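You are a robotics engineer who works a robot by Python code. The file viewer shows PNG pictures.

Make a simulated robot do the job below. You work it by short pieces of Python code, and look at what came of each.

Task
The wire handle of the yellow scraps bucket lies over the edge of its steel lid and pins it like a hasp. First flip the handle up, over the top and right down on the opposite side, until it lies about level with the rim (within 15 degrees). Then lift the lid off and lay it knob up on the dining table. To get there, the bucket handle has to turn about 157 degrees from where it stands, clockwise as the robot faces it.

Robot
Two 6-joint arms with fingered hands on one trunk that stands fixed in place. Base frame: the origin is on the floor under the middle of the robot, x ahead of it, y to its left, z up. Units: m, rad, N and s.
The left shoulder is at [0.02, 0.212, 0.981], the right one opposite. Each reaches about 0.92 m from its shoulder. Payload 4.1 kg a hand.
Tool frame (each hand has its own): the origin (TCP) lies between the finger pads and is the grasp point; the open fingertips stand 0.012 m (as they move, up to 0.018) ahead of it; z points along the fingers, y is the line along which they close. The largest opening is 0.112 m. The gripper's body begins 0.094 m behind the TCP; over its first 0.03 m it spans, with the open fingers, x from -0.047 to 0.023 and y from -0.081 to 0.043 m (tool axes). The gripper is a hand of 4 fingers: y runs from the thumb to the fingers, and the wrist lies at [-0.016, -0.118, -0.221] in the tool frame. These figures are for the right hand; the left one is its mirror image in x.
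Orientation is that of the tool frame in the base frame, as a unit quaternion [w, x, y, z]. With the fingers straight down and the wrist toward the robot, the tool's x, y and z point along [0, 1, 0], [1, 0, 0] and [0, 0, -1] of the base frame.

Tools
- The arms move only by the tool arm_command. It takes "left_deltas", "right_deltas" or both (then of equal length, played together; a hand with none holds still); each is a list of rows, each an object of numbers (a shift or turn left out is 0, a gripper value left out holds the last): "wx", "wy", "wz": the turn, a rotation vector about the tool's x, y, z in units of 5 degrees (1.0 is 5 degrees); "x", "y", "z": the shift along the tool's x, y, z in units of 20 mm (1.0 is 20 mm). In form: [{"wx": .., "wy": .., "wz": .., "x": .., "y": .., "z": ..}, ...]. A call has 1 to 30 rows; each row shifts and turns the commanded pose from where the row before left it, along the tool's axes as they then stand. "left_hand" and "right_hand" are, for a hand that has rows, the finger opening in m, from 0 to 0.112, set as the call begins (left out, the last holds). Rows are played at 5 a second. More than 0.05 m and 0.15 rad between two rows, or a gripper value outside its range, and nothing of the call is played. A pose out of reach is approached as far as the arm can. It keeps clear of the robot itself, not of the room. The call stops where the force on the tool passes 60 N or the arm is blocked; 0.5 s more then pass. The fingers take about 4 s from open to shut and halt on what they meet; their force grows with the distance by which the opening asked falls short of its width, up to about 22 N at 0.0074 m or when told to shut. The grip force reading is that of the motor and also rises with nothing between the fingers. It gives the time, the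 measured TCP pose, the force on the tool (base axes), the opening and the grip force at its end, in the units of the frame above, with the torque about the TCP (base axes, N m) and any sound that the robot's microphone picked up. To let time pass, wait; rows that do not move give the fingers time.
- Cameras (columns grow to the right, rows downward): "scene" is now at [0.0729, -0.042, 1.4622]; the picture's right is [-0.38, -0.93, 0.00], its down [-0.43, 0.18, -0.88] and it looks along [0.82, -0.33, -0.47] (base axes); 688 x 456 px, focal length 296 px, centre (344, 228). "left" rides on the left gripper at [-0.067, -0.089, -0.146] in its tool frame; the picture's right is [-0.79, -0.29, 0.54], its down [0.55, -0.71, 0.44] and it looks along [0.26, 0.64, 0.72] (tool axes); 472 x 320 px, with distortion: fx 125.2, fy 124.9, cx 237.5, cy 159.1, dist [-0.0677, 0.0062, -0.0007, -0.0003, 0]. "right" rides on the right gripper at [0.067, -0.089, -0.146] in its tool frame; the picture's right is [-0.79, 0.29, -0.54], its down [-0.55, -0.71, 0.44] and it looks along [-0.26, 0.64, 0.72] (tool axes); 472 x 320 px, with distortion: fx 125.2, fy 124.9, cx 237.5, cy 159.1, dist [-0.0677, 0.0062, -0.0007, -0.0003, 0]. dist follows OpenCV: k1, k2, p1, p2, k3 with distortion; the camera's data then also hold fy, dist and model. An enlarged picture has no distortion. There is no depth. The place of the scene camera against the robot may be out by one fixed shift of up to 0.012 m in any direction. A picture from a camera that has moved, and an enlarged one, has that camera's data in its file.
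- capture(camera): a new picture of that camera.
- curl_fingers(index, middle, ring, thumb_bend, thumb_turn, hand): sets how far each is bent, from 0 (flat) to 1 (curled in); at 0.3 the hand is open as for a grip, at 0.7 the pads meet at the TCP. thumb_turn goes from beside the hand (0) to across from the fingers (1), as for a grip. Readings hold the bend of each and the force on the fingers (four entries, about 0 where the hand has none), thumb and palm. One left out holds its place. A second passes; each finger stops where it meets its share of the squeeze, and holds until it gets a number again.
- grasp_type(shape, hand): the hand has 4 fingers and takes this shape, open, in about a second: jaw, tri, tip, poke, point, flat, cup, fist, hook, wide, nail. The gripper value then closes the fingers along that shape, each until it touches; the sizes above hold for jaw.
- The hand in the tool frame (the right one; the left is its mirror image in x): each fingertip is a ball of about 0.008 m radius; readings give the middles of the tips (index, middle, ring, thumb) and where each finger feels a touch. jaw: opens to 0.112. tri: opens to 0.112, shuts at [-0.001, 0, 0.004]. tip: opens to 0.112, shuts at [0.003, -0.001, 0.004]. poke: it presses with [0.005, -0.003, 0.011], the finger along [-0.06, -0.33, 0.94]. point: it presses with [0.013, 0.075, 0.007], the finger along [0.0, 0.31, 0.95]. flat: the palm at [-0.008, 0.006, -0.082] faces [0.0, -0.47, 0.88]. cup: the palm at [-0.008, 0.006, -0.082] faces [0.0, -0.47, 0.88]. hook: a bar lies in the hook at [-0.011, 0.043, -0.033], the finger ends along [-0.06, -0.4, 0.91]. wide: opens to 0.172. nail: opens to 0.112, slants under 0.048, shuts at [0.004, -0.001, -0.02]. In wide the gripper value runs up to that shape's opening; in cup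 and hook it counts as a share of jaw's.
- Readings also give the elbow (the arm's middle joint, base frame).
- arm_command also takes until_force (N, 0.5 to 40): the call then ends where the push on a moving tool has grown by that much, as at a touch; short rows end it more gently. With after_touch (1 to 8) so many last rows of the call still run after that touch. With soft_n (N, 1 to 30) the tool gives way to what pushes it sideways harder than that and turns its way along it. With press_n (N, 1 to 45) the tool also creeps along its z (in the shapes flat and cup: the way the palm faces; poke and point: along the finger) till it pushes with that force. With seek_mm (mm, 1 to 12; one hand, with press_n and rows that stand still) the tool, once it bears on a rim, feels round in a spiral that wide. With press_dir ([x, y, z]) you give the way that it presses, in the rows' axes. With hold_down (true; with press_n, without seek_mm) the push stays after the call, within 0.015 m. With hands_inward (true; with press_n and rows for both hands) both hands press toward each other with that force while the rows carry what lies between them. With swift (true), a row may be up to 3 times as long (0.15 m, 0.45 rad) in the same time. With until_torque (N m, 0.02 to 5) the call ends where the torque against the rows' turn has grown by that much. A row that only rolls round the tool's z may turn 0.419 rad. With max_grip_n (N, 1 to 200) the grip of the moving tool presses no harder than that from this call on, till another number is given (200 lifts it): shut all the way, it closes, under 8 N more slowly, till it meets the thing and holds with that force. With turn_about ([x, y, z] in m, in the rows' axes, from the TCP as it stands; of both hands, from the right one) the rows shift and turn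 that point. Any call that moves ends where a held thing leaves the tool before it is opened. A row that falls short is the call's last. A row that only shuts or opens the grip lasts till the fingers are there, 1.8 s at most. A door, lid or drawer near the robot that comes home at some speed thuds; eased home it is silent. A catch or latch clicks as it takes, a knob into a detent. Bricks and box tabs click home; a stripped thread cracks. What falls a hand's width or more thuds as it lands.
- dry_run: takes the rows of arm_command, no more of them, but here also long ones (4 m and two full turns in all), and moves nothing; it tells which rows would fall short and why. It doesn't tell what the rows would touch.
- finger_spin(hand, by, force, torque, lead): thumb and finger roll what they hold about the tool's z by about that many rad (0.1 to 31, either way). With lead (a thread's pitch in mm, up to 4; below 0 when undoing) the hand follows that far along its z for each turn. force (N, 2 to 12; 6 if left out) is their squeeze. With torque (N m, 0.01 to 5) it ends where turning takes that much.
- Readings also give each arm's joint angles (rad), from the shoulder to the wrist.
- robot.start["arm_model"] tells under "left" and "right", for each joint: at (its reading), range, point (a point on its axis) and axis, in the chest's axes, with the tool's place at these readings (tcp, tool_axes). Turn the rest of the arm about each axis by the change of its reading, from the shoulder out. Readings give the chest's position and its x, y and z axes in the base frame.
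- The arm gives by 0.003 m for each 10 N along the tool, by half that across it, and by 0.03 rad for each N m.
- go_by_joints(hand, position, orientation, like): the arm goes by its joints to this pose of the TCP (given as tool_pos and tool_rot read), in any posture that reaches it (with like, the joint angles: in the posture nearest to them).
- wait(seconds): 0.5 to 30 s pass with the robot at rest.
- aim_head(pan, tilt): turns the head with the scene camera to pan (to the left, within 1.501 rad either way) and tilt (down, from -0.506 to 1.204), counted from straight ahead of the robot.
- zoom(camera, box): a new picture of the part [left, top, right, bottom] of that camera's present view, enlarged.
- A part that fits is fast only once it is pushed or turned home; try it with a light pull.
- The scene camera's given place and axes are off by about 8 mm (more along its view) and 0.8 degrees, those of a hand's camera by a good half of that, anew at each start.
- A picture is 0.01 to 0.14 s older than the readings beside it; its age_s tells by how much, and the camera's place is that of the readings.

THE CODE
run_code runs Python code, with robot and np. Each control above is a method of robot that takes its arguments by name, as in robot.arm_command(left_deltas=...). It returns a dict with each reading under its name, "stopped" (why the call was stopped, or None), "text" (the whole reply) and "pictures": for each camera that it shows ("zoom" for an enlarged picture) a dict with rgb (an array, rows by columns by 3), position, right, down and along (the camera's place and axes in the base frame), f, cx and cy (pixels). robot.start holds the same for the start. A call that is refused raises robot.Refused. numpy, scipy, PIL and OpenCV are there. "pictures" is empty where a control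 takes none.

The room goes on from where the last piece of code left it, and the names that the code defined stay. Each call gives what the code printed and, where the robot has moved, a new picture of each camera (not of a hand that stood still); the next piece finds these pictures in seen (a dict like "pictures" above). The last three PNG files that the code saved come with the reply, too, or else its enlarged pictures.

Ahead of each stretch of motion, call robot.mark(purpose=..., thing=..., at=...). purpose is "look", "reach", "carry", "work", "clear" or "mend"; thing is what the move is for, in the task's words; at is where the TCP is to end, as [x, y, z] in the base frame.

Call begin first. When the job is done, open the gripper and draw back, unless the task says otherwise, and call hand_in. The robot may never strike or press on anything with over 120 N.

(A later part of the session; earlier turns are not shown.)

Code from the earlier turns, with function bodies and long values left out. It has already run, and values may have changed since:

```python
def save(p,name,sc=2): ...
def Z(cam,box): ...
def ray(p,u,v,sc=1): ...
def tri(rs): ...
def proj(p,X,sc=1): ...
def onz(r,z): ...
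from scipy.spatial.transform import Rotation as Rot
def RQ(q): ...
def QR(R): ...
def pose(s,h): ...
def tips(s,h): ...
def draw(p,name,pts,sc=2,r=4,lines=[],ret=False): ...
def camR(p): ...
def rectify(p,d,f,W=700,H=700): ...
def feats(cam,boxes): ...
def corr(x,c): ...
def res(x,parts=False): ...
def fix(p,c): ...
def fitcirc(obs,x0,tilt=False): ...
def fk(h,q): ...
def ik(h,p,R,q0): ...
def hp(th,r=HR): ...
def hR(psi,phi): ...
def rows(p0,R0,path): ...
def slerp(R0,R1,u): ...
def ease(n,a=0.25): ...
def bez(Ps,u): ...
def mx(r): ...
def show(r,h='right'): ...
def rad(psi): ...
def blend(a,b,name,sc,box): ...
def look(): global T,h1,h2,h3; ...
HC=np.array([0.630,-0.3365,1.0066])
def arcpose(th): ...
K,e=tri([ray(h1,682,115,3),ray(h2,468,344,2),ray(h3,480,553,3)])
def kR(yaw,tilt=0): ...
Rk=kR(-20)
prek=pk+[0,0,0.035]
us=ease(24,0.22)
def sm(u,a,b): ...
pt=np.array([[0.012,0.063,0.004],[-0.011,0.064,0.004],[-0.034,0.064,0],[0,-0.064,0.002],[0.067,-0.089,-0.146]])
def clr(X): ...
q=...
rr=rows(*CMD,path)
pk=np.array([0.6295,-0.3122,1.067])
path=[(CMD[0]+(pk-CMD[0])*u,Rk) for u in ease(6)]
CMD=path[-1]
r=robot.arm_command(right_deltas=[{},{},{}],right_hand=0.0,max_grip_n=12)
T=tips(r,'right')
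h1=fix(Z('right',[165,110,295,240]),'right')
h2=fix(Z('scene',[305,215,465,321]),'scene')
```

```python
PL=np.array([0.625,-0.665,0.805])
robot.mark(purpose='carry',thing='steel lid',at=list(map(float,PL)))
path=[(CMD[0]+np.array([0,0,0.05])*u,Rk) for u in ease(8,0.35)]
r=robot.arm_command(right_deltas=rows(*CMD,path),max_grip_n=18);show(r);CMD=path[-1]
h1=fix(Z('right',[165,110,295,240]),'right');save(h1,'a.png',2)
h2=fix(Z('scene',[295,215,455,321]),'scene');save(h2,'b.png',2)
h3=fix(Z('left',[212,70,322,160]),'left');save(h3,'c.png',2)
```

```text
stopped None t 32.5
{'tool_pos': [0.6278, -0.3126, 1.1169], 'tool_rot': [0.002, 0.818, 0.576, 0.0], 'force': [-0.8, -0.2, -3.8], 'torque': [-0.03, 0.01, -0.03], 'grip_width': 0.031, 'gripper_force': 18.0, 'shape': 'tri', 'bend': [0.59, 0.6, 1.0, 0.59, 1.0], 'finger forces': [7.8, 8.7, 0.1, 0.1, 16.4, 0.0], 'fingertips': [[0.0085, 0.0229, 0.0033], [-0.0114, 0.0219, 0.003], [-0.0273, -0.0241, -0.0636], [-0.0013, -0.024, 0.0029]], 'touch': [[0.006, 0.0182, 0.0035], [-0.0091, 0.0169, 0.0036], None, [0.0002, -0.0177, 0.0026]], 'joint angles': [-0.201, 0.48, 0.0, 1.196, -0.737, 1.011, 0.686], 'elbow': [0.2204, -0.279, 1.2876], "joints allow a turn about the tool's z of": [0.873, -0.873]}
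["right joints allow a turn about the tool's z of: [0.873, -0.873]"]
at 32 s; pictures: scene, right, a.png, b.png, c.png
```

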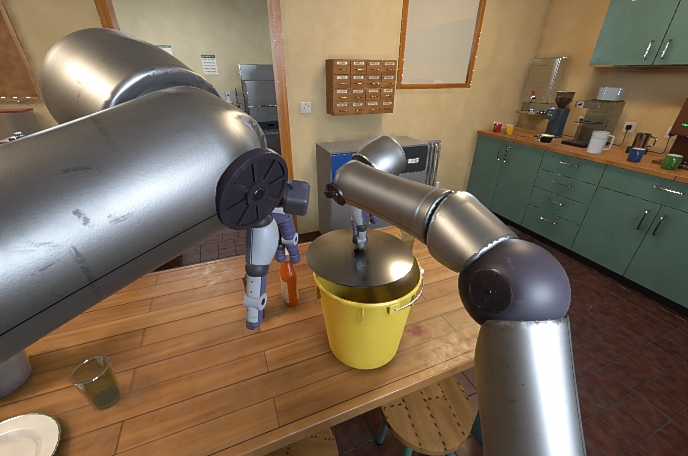

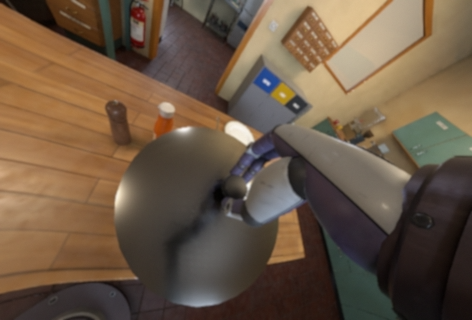

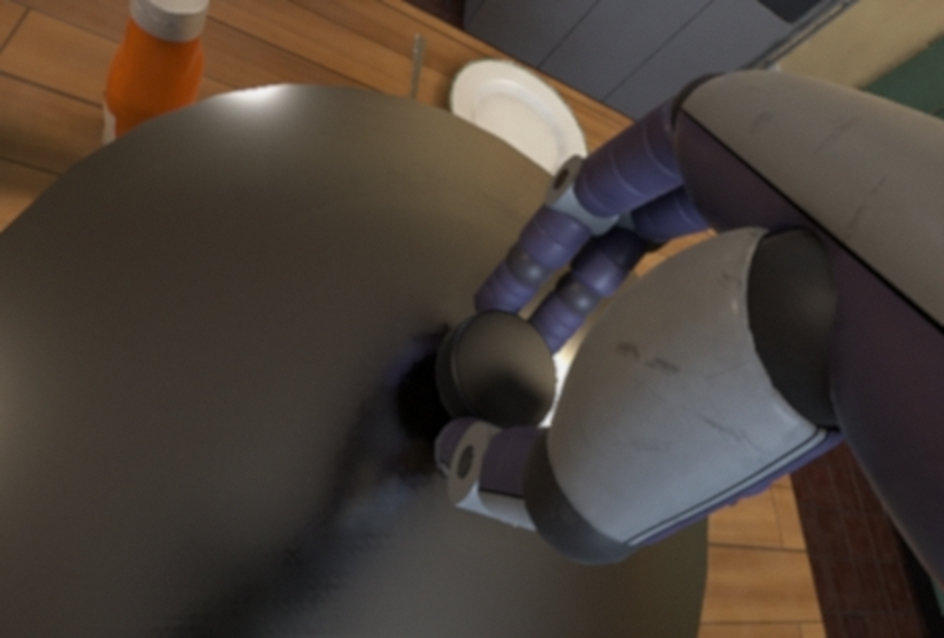

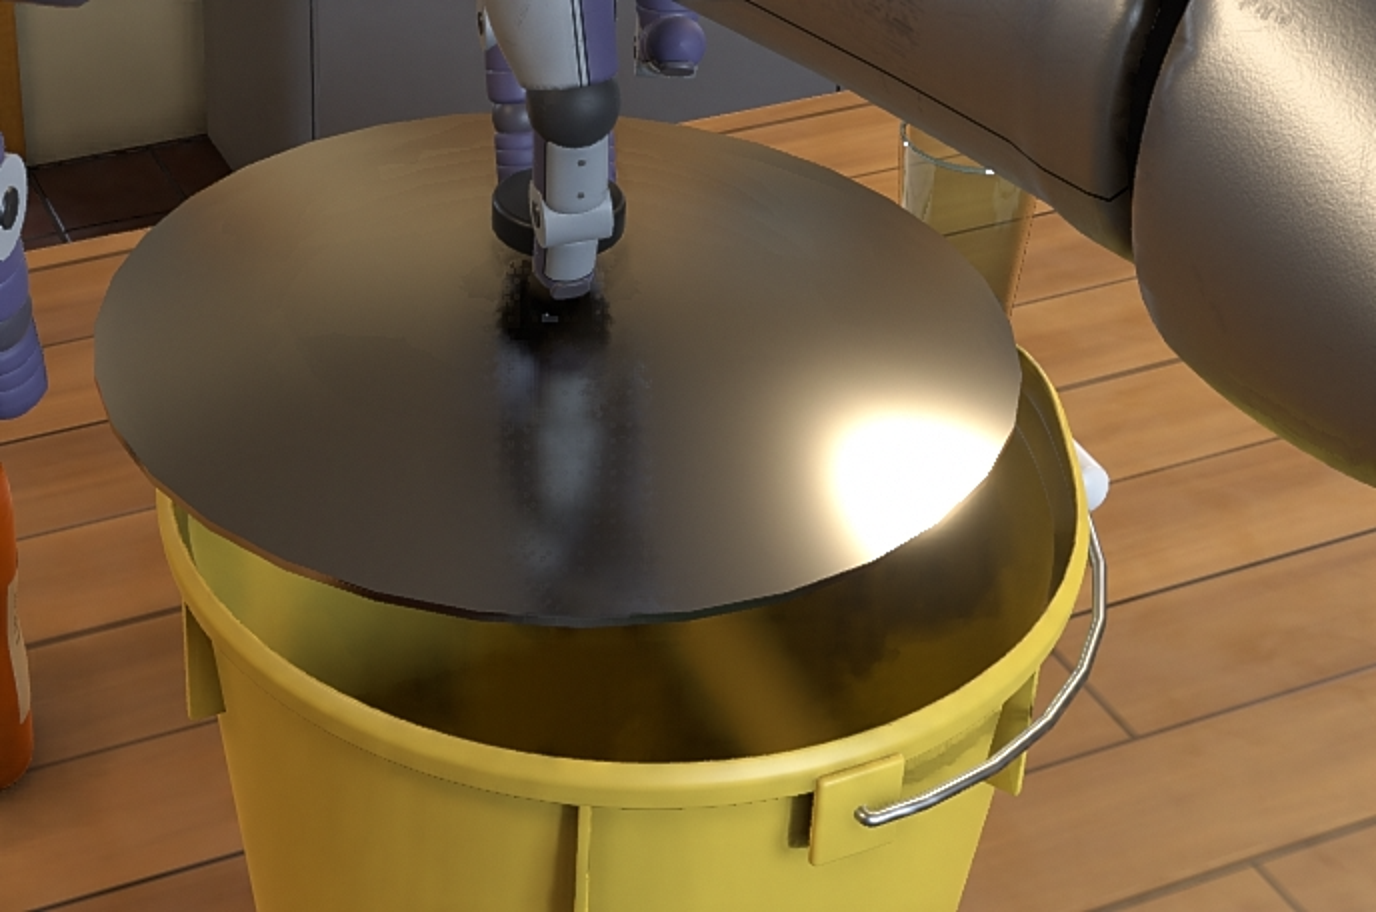

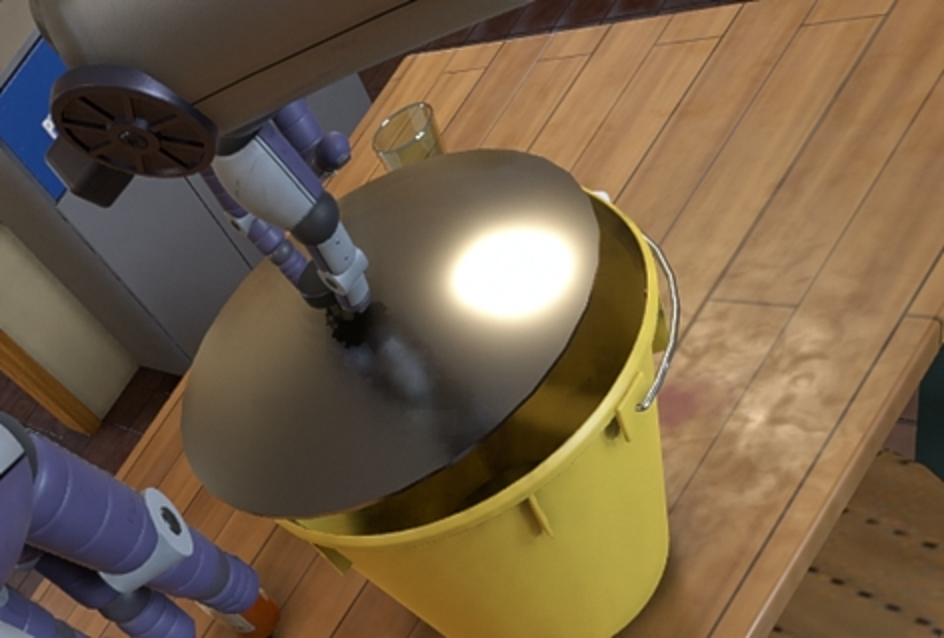

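```python
from scipy.interpolate import CubicSpline
wp=np.array([CMD[0],[0.565,-0.48,1.122],[0.515,-0.615,1.108],[0.52,-0.662,1.03],[0.585,-0.668,0.92],[0.622,-0.665,0.835]])
tt=np.r_[0,np.cumsum(np.linalg.norm(np.diff(wp,axis=0),axis=1))];cs=CubicSpline(tt/tt[-1],wp,bc_type='natural')
path=[(cs(u),kR(-20-15*min(1,u/0.5))) for u in ease(30,0.2)]
q=np.array(r['right_joint angles'])
for p,R in path:
    q,e=ik('right',p,R,q);c=p+R@pt[4];w=fk('right',q)[2][5];print(p,q.round(2),round(e,4),'lid gap',round(np.linalg.norm(p[:2]-HC[:2])-0.134-0.155,3),'cam',round(np.linalg.norm(c[:2]-HC[:2])-0.155,3),round(c[2],3),'wrist',round(np.linalg.norm(w[:2]-HC[:2])-0.155,3))
rr=rows(*CMD,path);print(mx(rr));print(robot.dry_run(right_deltas=rr)['text'])
```

```text
[ 0.6288 -0.3142  1.117 ] [-0.2   0.48  0.    1.19 -0.74  1.01  0.69] 0.0 lid gap -0.267 cam -0.024 1.263 wrist -0.028
[ 0.6265 -0.3202  1.1169] [-0.19  0.48  0.    1.2  -0.73  1.01  0.69] 0.0 lid gap -0.272 cam -0.028 1.263 wrist -0.028
[ 0.6228 -0.3302  1.1169] [-0.17  0.46  0.    1.21 -0.73  1.    0.68] 0.0 lid gap -0.279 cam -0.034 1.263 wrist -0.027
[ 0.6176 -0.3442  1.1168] [-0.15  0.45  0.    1.22 -0.73  1.    0.67] 0.0 lid gap -0.274 cam -0.043 1.263 wrist -0.025
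[ 0.6109 -0.3622  1.1168] [-0.12  0.43  0.    1.24 -0.73  0.99  0.66] 0.0 lid gap -0.257 cam -0.052 1.263 wrist -0.02
[ 0.6025 -0.3845  1.1169] [-0.08  0.4   0.    1.25 -0.72  0.98  0.64] 0.0 lid gap -0.234 cam -0.059 1.263 wrist -0.012
[ 0.5931 -0.4091  1.1175] [-0.04  0.38  0.    1.25 -0.7   0.97  0.61] 0.0 lid gap -0.208 cam -0.062 1.263 wrist 0.001
[ 0.5834 -0.4341  1.1185] [ 0.    0.37  0.    1.24 -0.68  0.97  0.58] 0.0 lid gap -0.181 cam -0.058 1.265 wrist 0.016
[ 0.5733 -0.4596  1.1202] [ 0.05  0.35  0.    1.22 -0.66  0.97  0.54] 0.0 lid gap -0.153 cam -0.048 1.266 wrist 0.034
[ 0.5626 -0.4857  1.1226] [ 0.1   0.34  0.    1.2  -0.63  0.98  0.49] 0.0 lid gap -0.125 cam -0.032 1.269 wrist 0.053
[ 0.5517 -0.5124  1.1254] [ 0.15  0.34  0.    1.16 -0.6   0.99  0.43] 0.0 lid gap -0.096 cam -0.013 1.271 wrist 0.075
[ 0.5409 -0.5389  1.1271] [ 0.2   0.34  0.    1.11 -0.57  1.01  0.38] 0.0 lid gap -0.068 cam 0.009 1.273 wrist 0.097
[ 0.5309 -0.5645  1.1264] [ 0.25  0.35  0.    1.06 -0.53  1.02  0.33] 0.0 lid gap -0.04 cam 0.03 1.272 wrist 0.119
[ 0.5225 -0.5885  1.1217] [ 0.3   0.37  0.    1.02 -0.51  1.02  0.29] 0.0 lid gap -0.015 cam 0.051 1.268 wrist 0.139
[ 0.5161 -0.6103  1.1114] [ 0.35  0.38  0.    1.   -0.48  1.    0.26] 0.0 lid gap 0.007 cam 0.069 1.257 wrist 0.156
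[ 0.5125 -0.629   1.0944] [ 0.4   0.4   0.    1.   -0.45  0.96  0.22] 0.0 lid gap 0.026 cam 0.086 1.24 wrist 0.172
[ 0.5121 -0.6444  1.0721] [ 0.45  0.42  0.    1.02 -0.43  0.91  0.19] 0.0 lid gap 0.041 cam 0.098 1.218 wrist 0.183
[ 0.5154 -0.6562  1.0471] [ 0.48  0.45  0.    1.04 -0.41  0.85  0.17] 0.0 lid gap 0.051 cam 0.106 1.193 wrist 0.19
[ 0.5229 -0.6642  1.0221] [ 0.5   0.49  0.    1.05 -0.41  0.8   0.17] 0.0 lid gap 0.056 cam 0.108 1.168 wrist 0.192
[ 0.5342 -0.6685  0.9985] [ 0.51  0.53  0.    1.05 -0.42  0.75  0.18] 0.0 lid gap 0.057 cam 0.106 1.144 wrist 0.188
[ 0.5481 -0.6702  0.9759] [ 0.52  0.58  0.    1.03 -0.43  0.72  0.2 ] 0.0 lid gap 0.055 cam 0.101 1.122 wrist 0.182
[ 0.5632 -0.6699  0.9538] [ 0.52  0.63  0.    1.01 -0.45  0.69  0.22] 0.0 lid gap 0.051 cam 0.094 1.1 wrist 0.173
[ 0.5781 -0.6687  0.9315] [ 0.51  0.69  0.    0.99 -0.47  0.67  0.24] 0.0 lid gap 0.047 cam 0.087 1.077 wrist 0.165
[ 0.5913 -0.6674  0.9084] [ 0.51  0.74  0.    0.96 -0.48  0.64  0.27] 0.0 lid gap 0.044 cam 0.082 1.054 wrist 0.157
[ 0.6018 -0.6665  0.8865] [ 0.52  0.79  0.    0.94 -0.5   0.62  0.29] 0.0 lid gap 0.042 cam 0.078 1.032 wrist 0.152
[ 0.6094 -0.6659  0.8681] [ 0.52  0.83  0.    0.93 -0.51  0.59  0.3 ] 0.0 lid gap 0.041 cam 0.075 1.014 wrist 0.148
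[ 0.615  -0.6655  0.8537] [ 0.52  0.86  0.    0.91 -0.52  0.58  0.31] 0.0 lid gap 0.04 cam 0.073 1.0 wrist 0.145
[ 0.6189 -0.6652  0.8433] [ 0.52  0.88  0.    0.9  -0.53  0.57  0.32] 0.0 lid gap 0.04 cam 0.072 0.989 wrist 0.143
[ 0.6212 -0.6651  0.8371] [ 0.52  0.9   0.    0.89 -0.53  0.56  0.32] 0.0 lid gap 0.04 cam 0.072 0.983 wrist 0.142
[ 0.622 -0.665  0.835] [ 0.52  0.9   0.    0.89 -0.53  0.56  0.32] 0.0 lid gap 0.04 cam 0.072 0.981 wrist 0.142
(np.float64(0.028960407379883892), np.float64(0.02181661564992919))
every row is in reach
right fingertips at the last pose, as now bent (base frame): [[0.644, -0.672, 0.831], [0.632, -0.687, 0.831], [0.585, -0.674, 0.898], [0.601, -0.651, 0.832]]
at 32 s; pictures: scene
```

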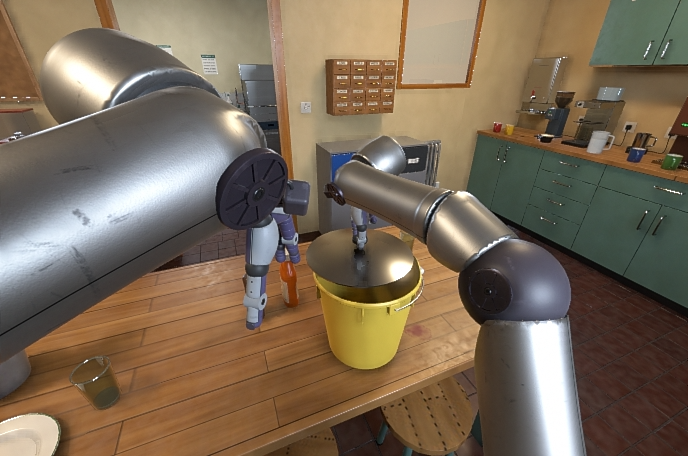

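```python
r=robot.arm_command(right_deltas=rr);show(r);CMD=path[-1]
if r['stopped'] is None and r['right_grip_width']>0.025 and r['right_force'][2]<-1.5:
    path=[(CMD[0]+np.array([0,0,-d]),CMD[1]) for d in np.cumsum([.005]*4+[.002]*11)]
    r=robot.arm_command(right_deltas=rows(*CMD,path),until_force=3.5);show(r)
h1=fix(Z('right',[90,90,310,318]),'right');save(h1,'a.png',2)
h3=fix(Z('left',[235,45,375,185]),'left');save(h3,'c.png',3)
```

```text
stopped None t 38.7
{'tool_pos': [0.6205, -0.6653, 0.8333], 'tool_rot': [0.002, 0.887, 0.461, -0.004], 'force': [-0.3, -1.0, -3.1], 'torque': [0.02, 0.02, 0.01], 'grip_width': 0.031, 'gripper_force': 18.5, 'shape': 'tri', 'bend': [0.59, 0.6, 1.0, 0.59, 1.0], 'finger forces': [7.8, 9.0, 0.0, 0.0, 16.4, 0.1], 'fingertips': [[0.0085, 0.0229, 0.0033], [-0.0114, 0.0219, 0.003], [-0.0273, -0.0241, -0.0636], [-0.0013, -0.024, 0.0029]], 'touch': [[0.0074, 0.0195, 0.004], [-0.0089, 0.0174, 0.0037], None, [0.0003, -0.0176, 0.0027]], 'joint angles': [0.524, 0.902, 0.0, 0.894, -0.548, 0.56, 0.335], 'elbow': [0.2925, -0.427, 1.1161], "joints allow a turn about the tool's z of": [0.698, 0.0]}
["right joints allow a turn about the tool's z of: [0.698, 0.0]"]
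stopped stopped in row 13 (right hand): the force on the tool changed by as much as was asked; the commanded pose now lies on the row's line, as far along as the tool got t 41.8
{'tool_pos': [0.6194, -0.6645, 0.8025], 'tool_rot': [-0.001, 0.887, 0.461, 0.001], 'force': [-0.1, 0.6, -1.8], 'torque': [-0.03, -0.04, -0.02], 'grip_width': 0.0313, 'gripper_force': 18.1, 'shape': 'tri', 'bend': [0.59, 0.6, 1.0, 0.58, 1.0], 'finger forces': [7.6, 9.2, 0.0, 0.0, 17.0, 0.1], 'fingertips': [[0.0085, 0.0229, 0.0033], [-0.0114, 0.0219, 0.003], [-0.0273, -0.0241, -0.0636], [-0.0013, -0.024, 0.0029]], 'touch': [[0.0069, 0.0186, 0.0034], [-0.0085, 0.017, 0.004], None, [0.0005, -0.0183, 0.0033]], 'joint angles': [0.545, 0.932, 0.0, 0.935, -0.579, 0.487, 0.374], 'elbow': [0.294, -0.4345, 1.1036], "joints allow a turn about the tool's z of": [0.0, 0.0]}
["right joints allow a turn about the tool's z of: [0.0, 0.0]", "stopped in row 13 (right hand): the force on the tool changed by as much as was asked; the commanded pose now lies on the row's line, as far along as the tool got"]
at 42 s; pictures: scene, right, a.png, c.png
```

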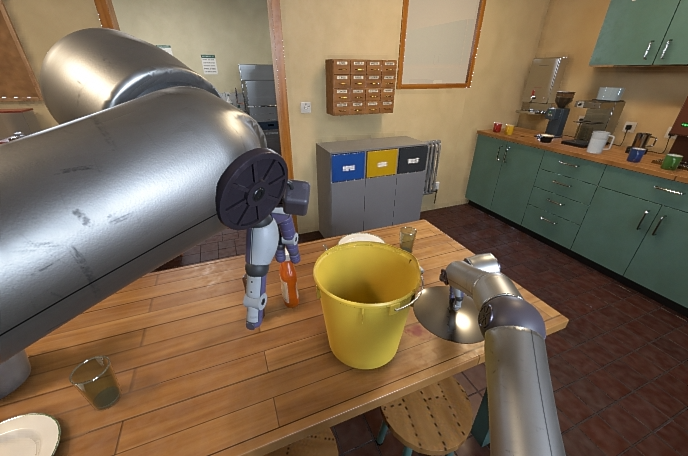

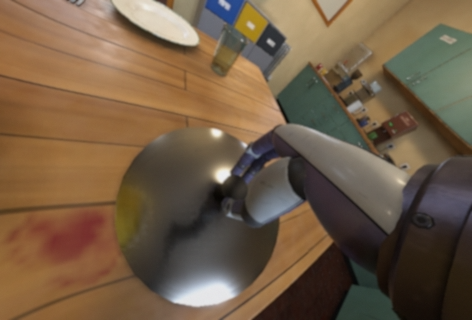

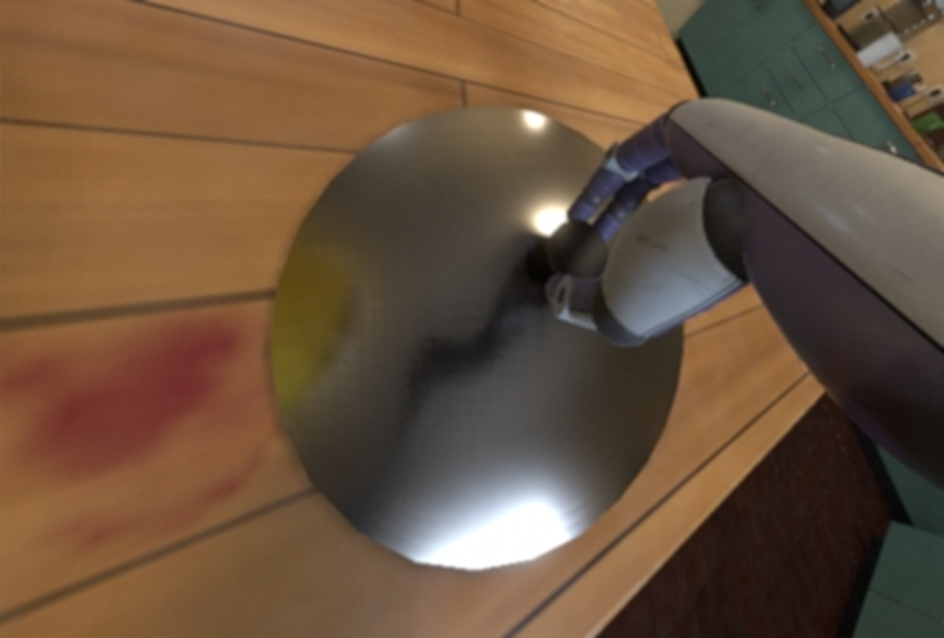

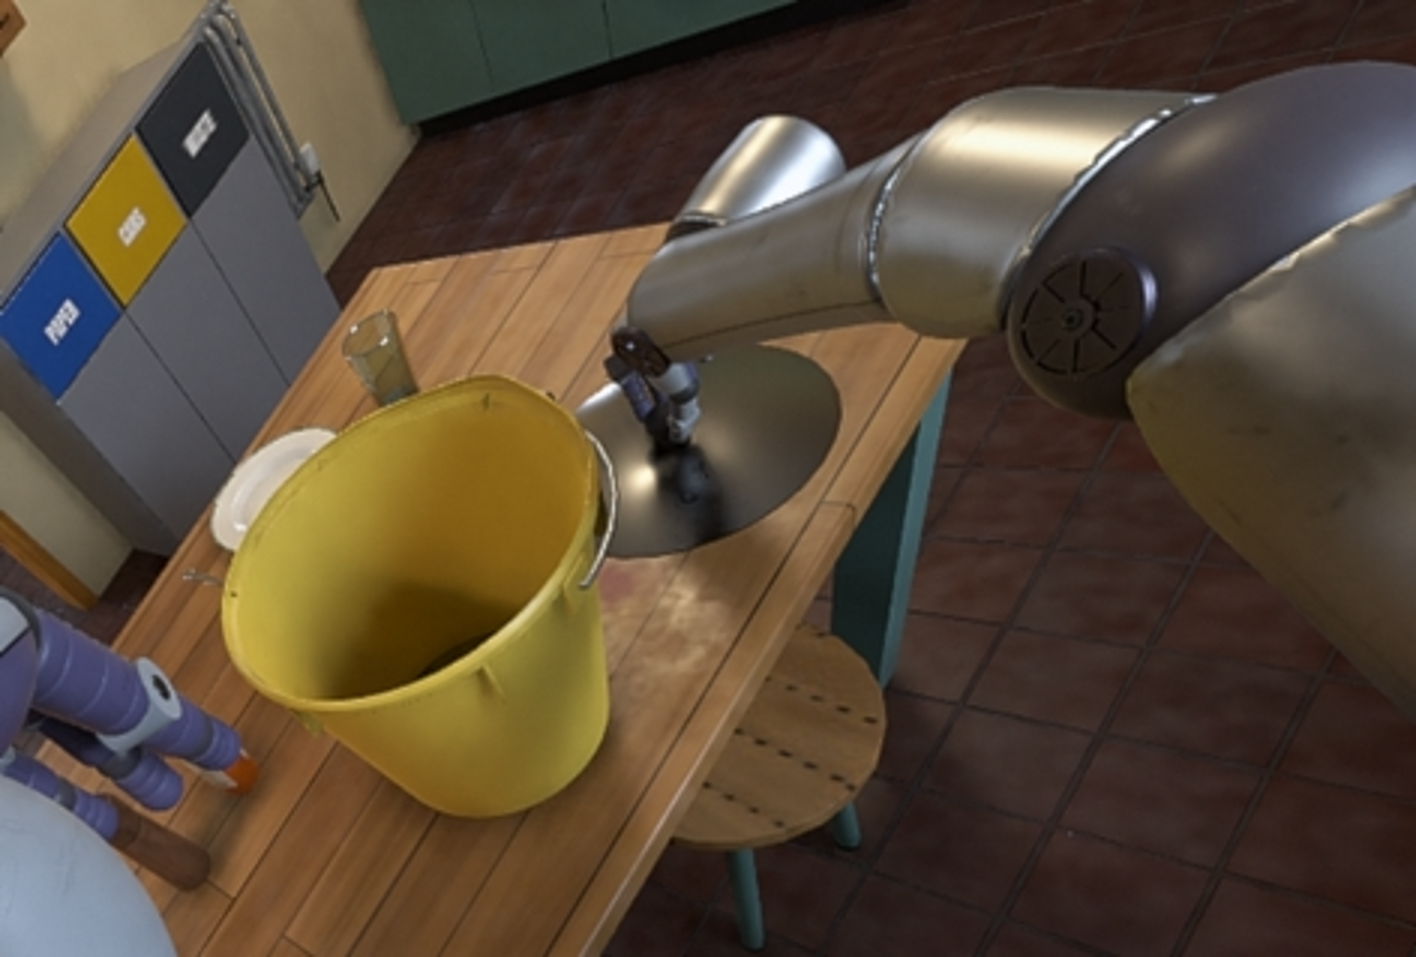

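```python
p0,R0=pose(r,'right');pe=p0+[-0.08,0.0,0.17]
robot.mark(purpose='clear',thing='steel lid',at=list(map(float,pe)))
path=[(p0,R0)]*5+[(bez([p0,p0+[0,0,0.10],pe],u),R0) for u in ease(12,0.35)]
r=robot.arm_command(right_deltas=rows(p0,R0,path),right_hand=0.08);show(r)
h2=fix(Z('scene',[295,215,535,375]),'scene');save(h2,'a.png',2)
h1=fix(Z('right',[40,70,300,270]),'right');save(h1,'b.png',3)
h3=fix(Z('left',[235,45,375,185]),'left');save(h3,'c.png',3)
```

```text
stopped None t 46.8
{'tool_pos': [0.5415, -0.6644, 0.974], 'tool_rot': [-0.001, 0.887, 0.461, 0.001], 'force': [-0.1, -0.3, 0.6], 'torque': [0.01, 0.02, 0.01], 'grip_width': 0.0804, 'gripper_force': 0.0, 'shape': 'tri', 'bend': [0.41, 0.41, 0.94, 0.41, 0.99], 'finger forces': [0.0, 0.1, 0.1, 0.0, 0.0, 0.0], 'fingertips': [[0.0098, 0.0479, 0.0041], [-0.011, 0.0485, 0.0051], [-0.0273, -0.0219, -0.0463], [0.0005, -0.0499, 0.0031]], 'joint angles': [0.518, 0.55, 0.0, 1.101, -0.449, 0.689, 0.223], 'elbow': [0.216, -0.4219, 1.2235], "joints allow a turn about the tool's z of": [1.222, -0.524]}
["right joints allow a turn about the tool's z of: [1.222, -0.524]"]
at 47 s; pictures: scene, right, a.png, b.png, c.png
```

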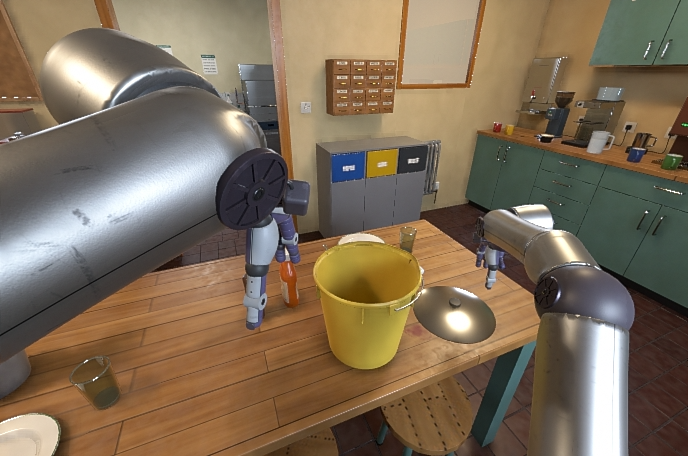

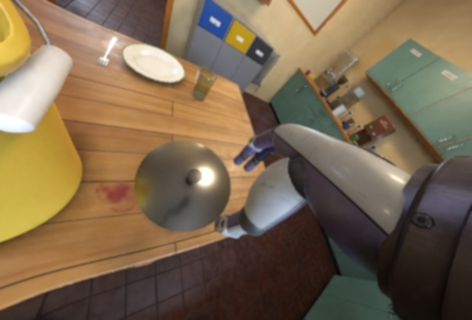

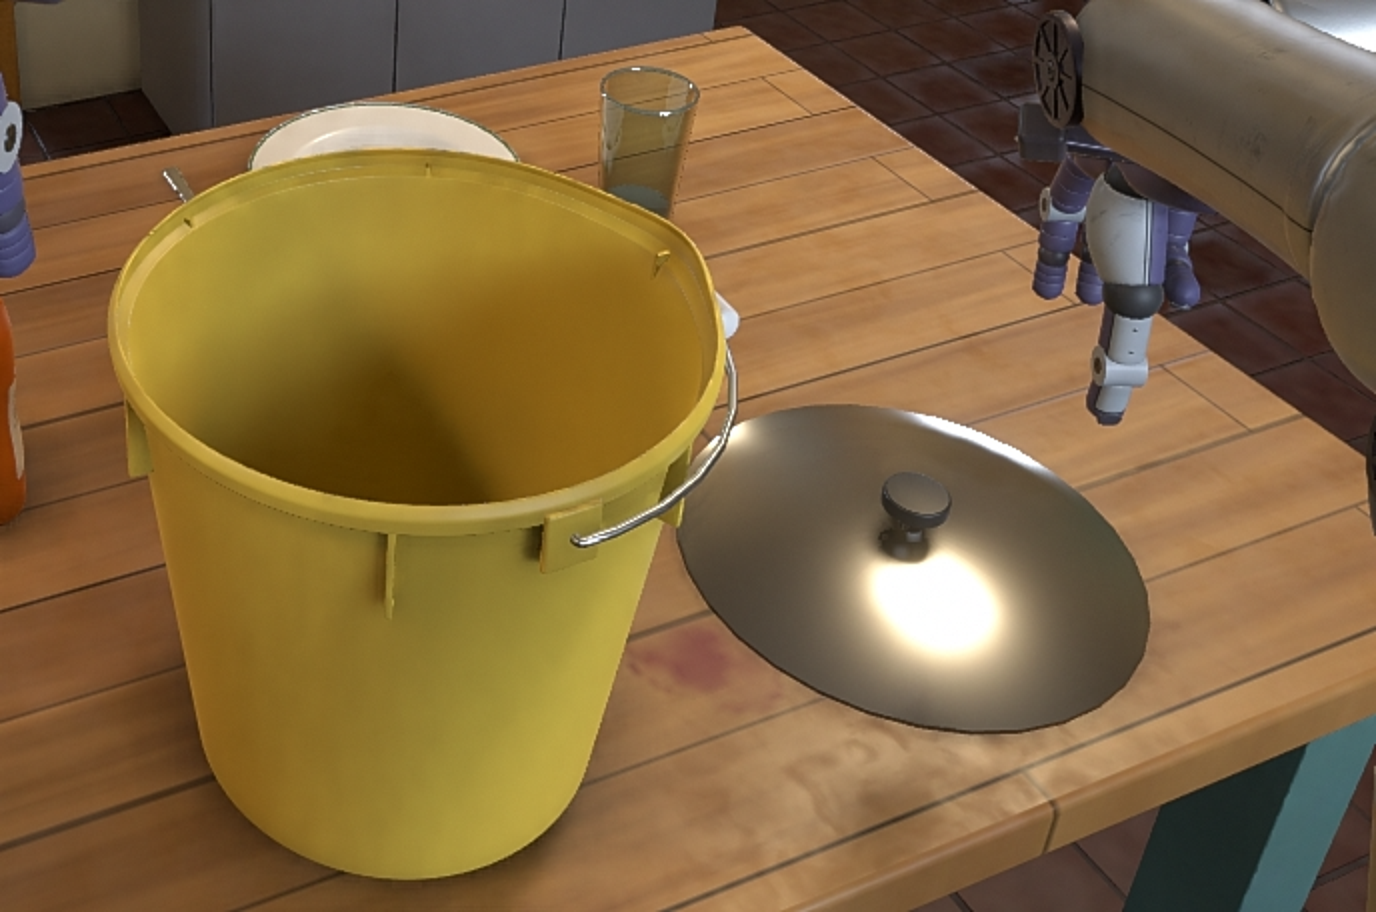

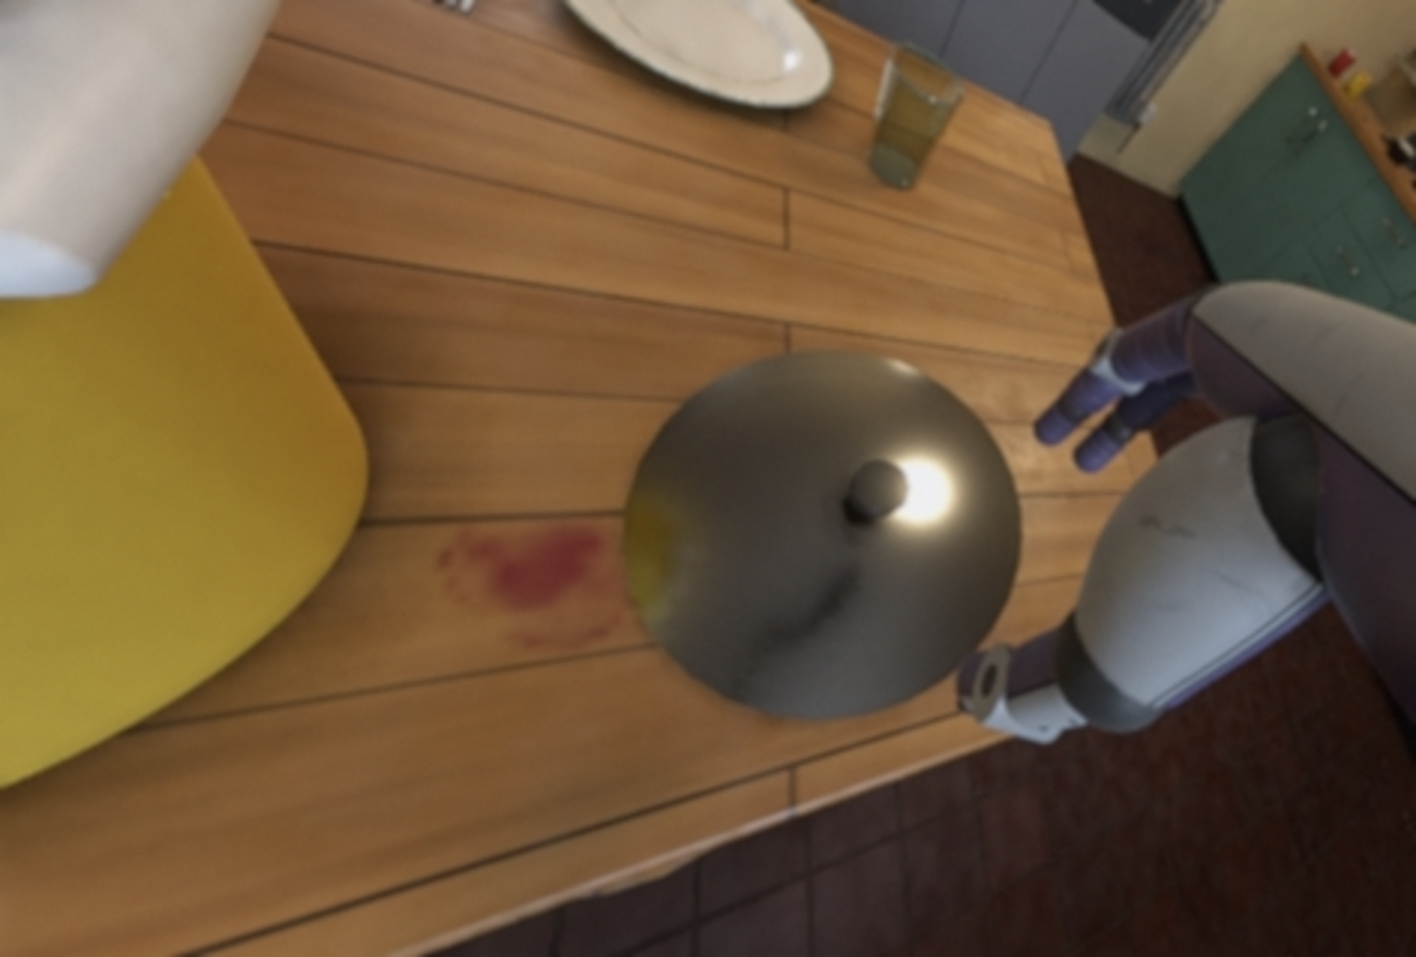

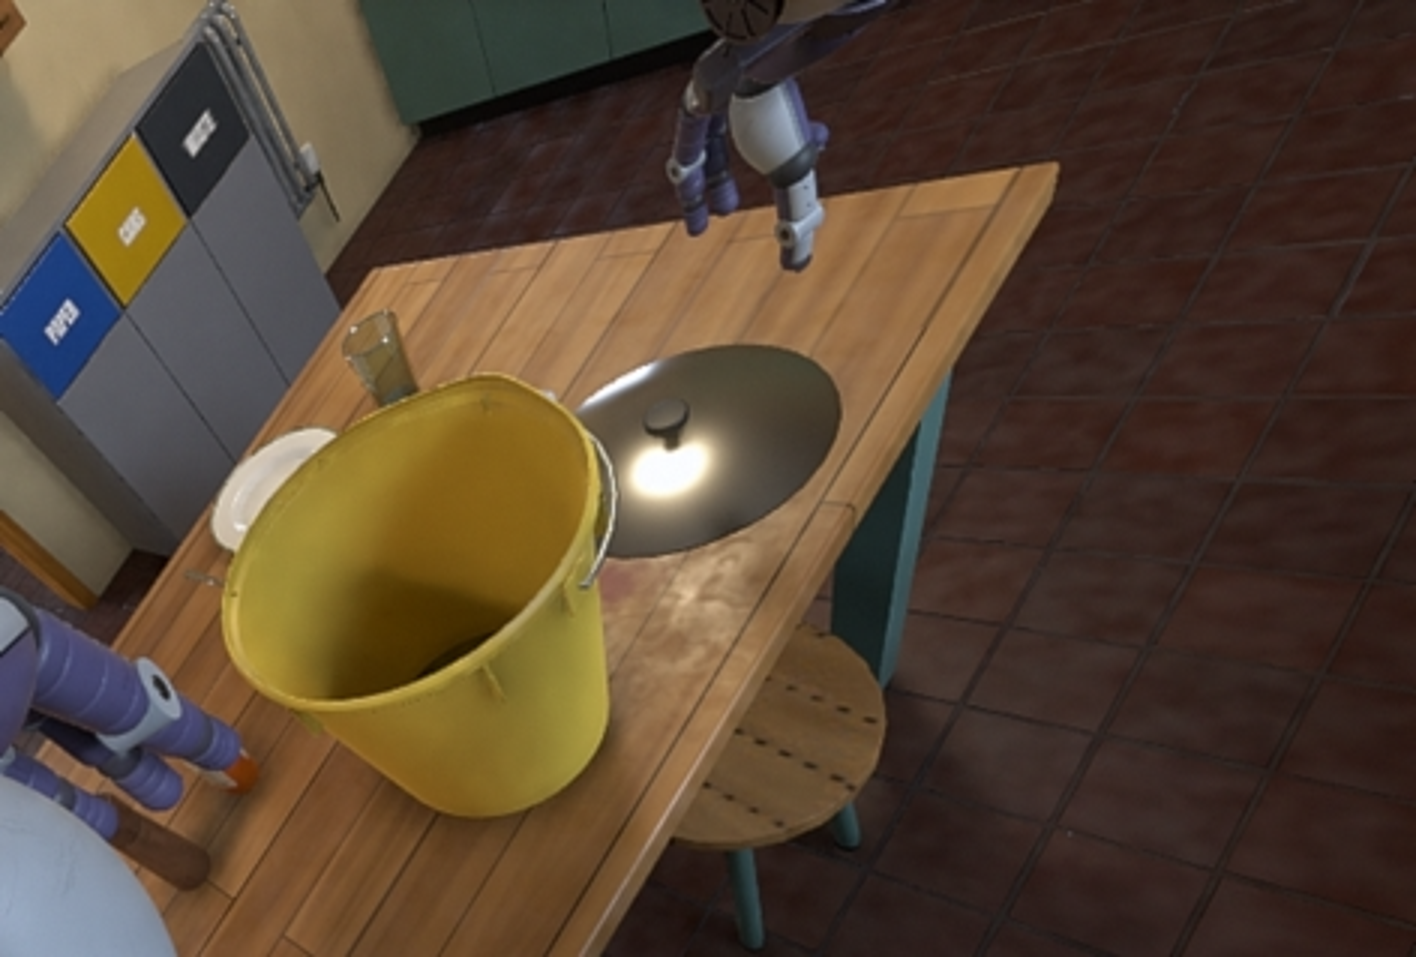

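Request:
hand_in()

```text
Handed in.
```

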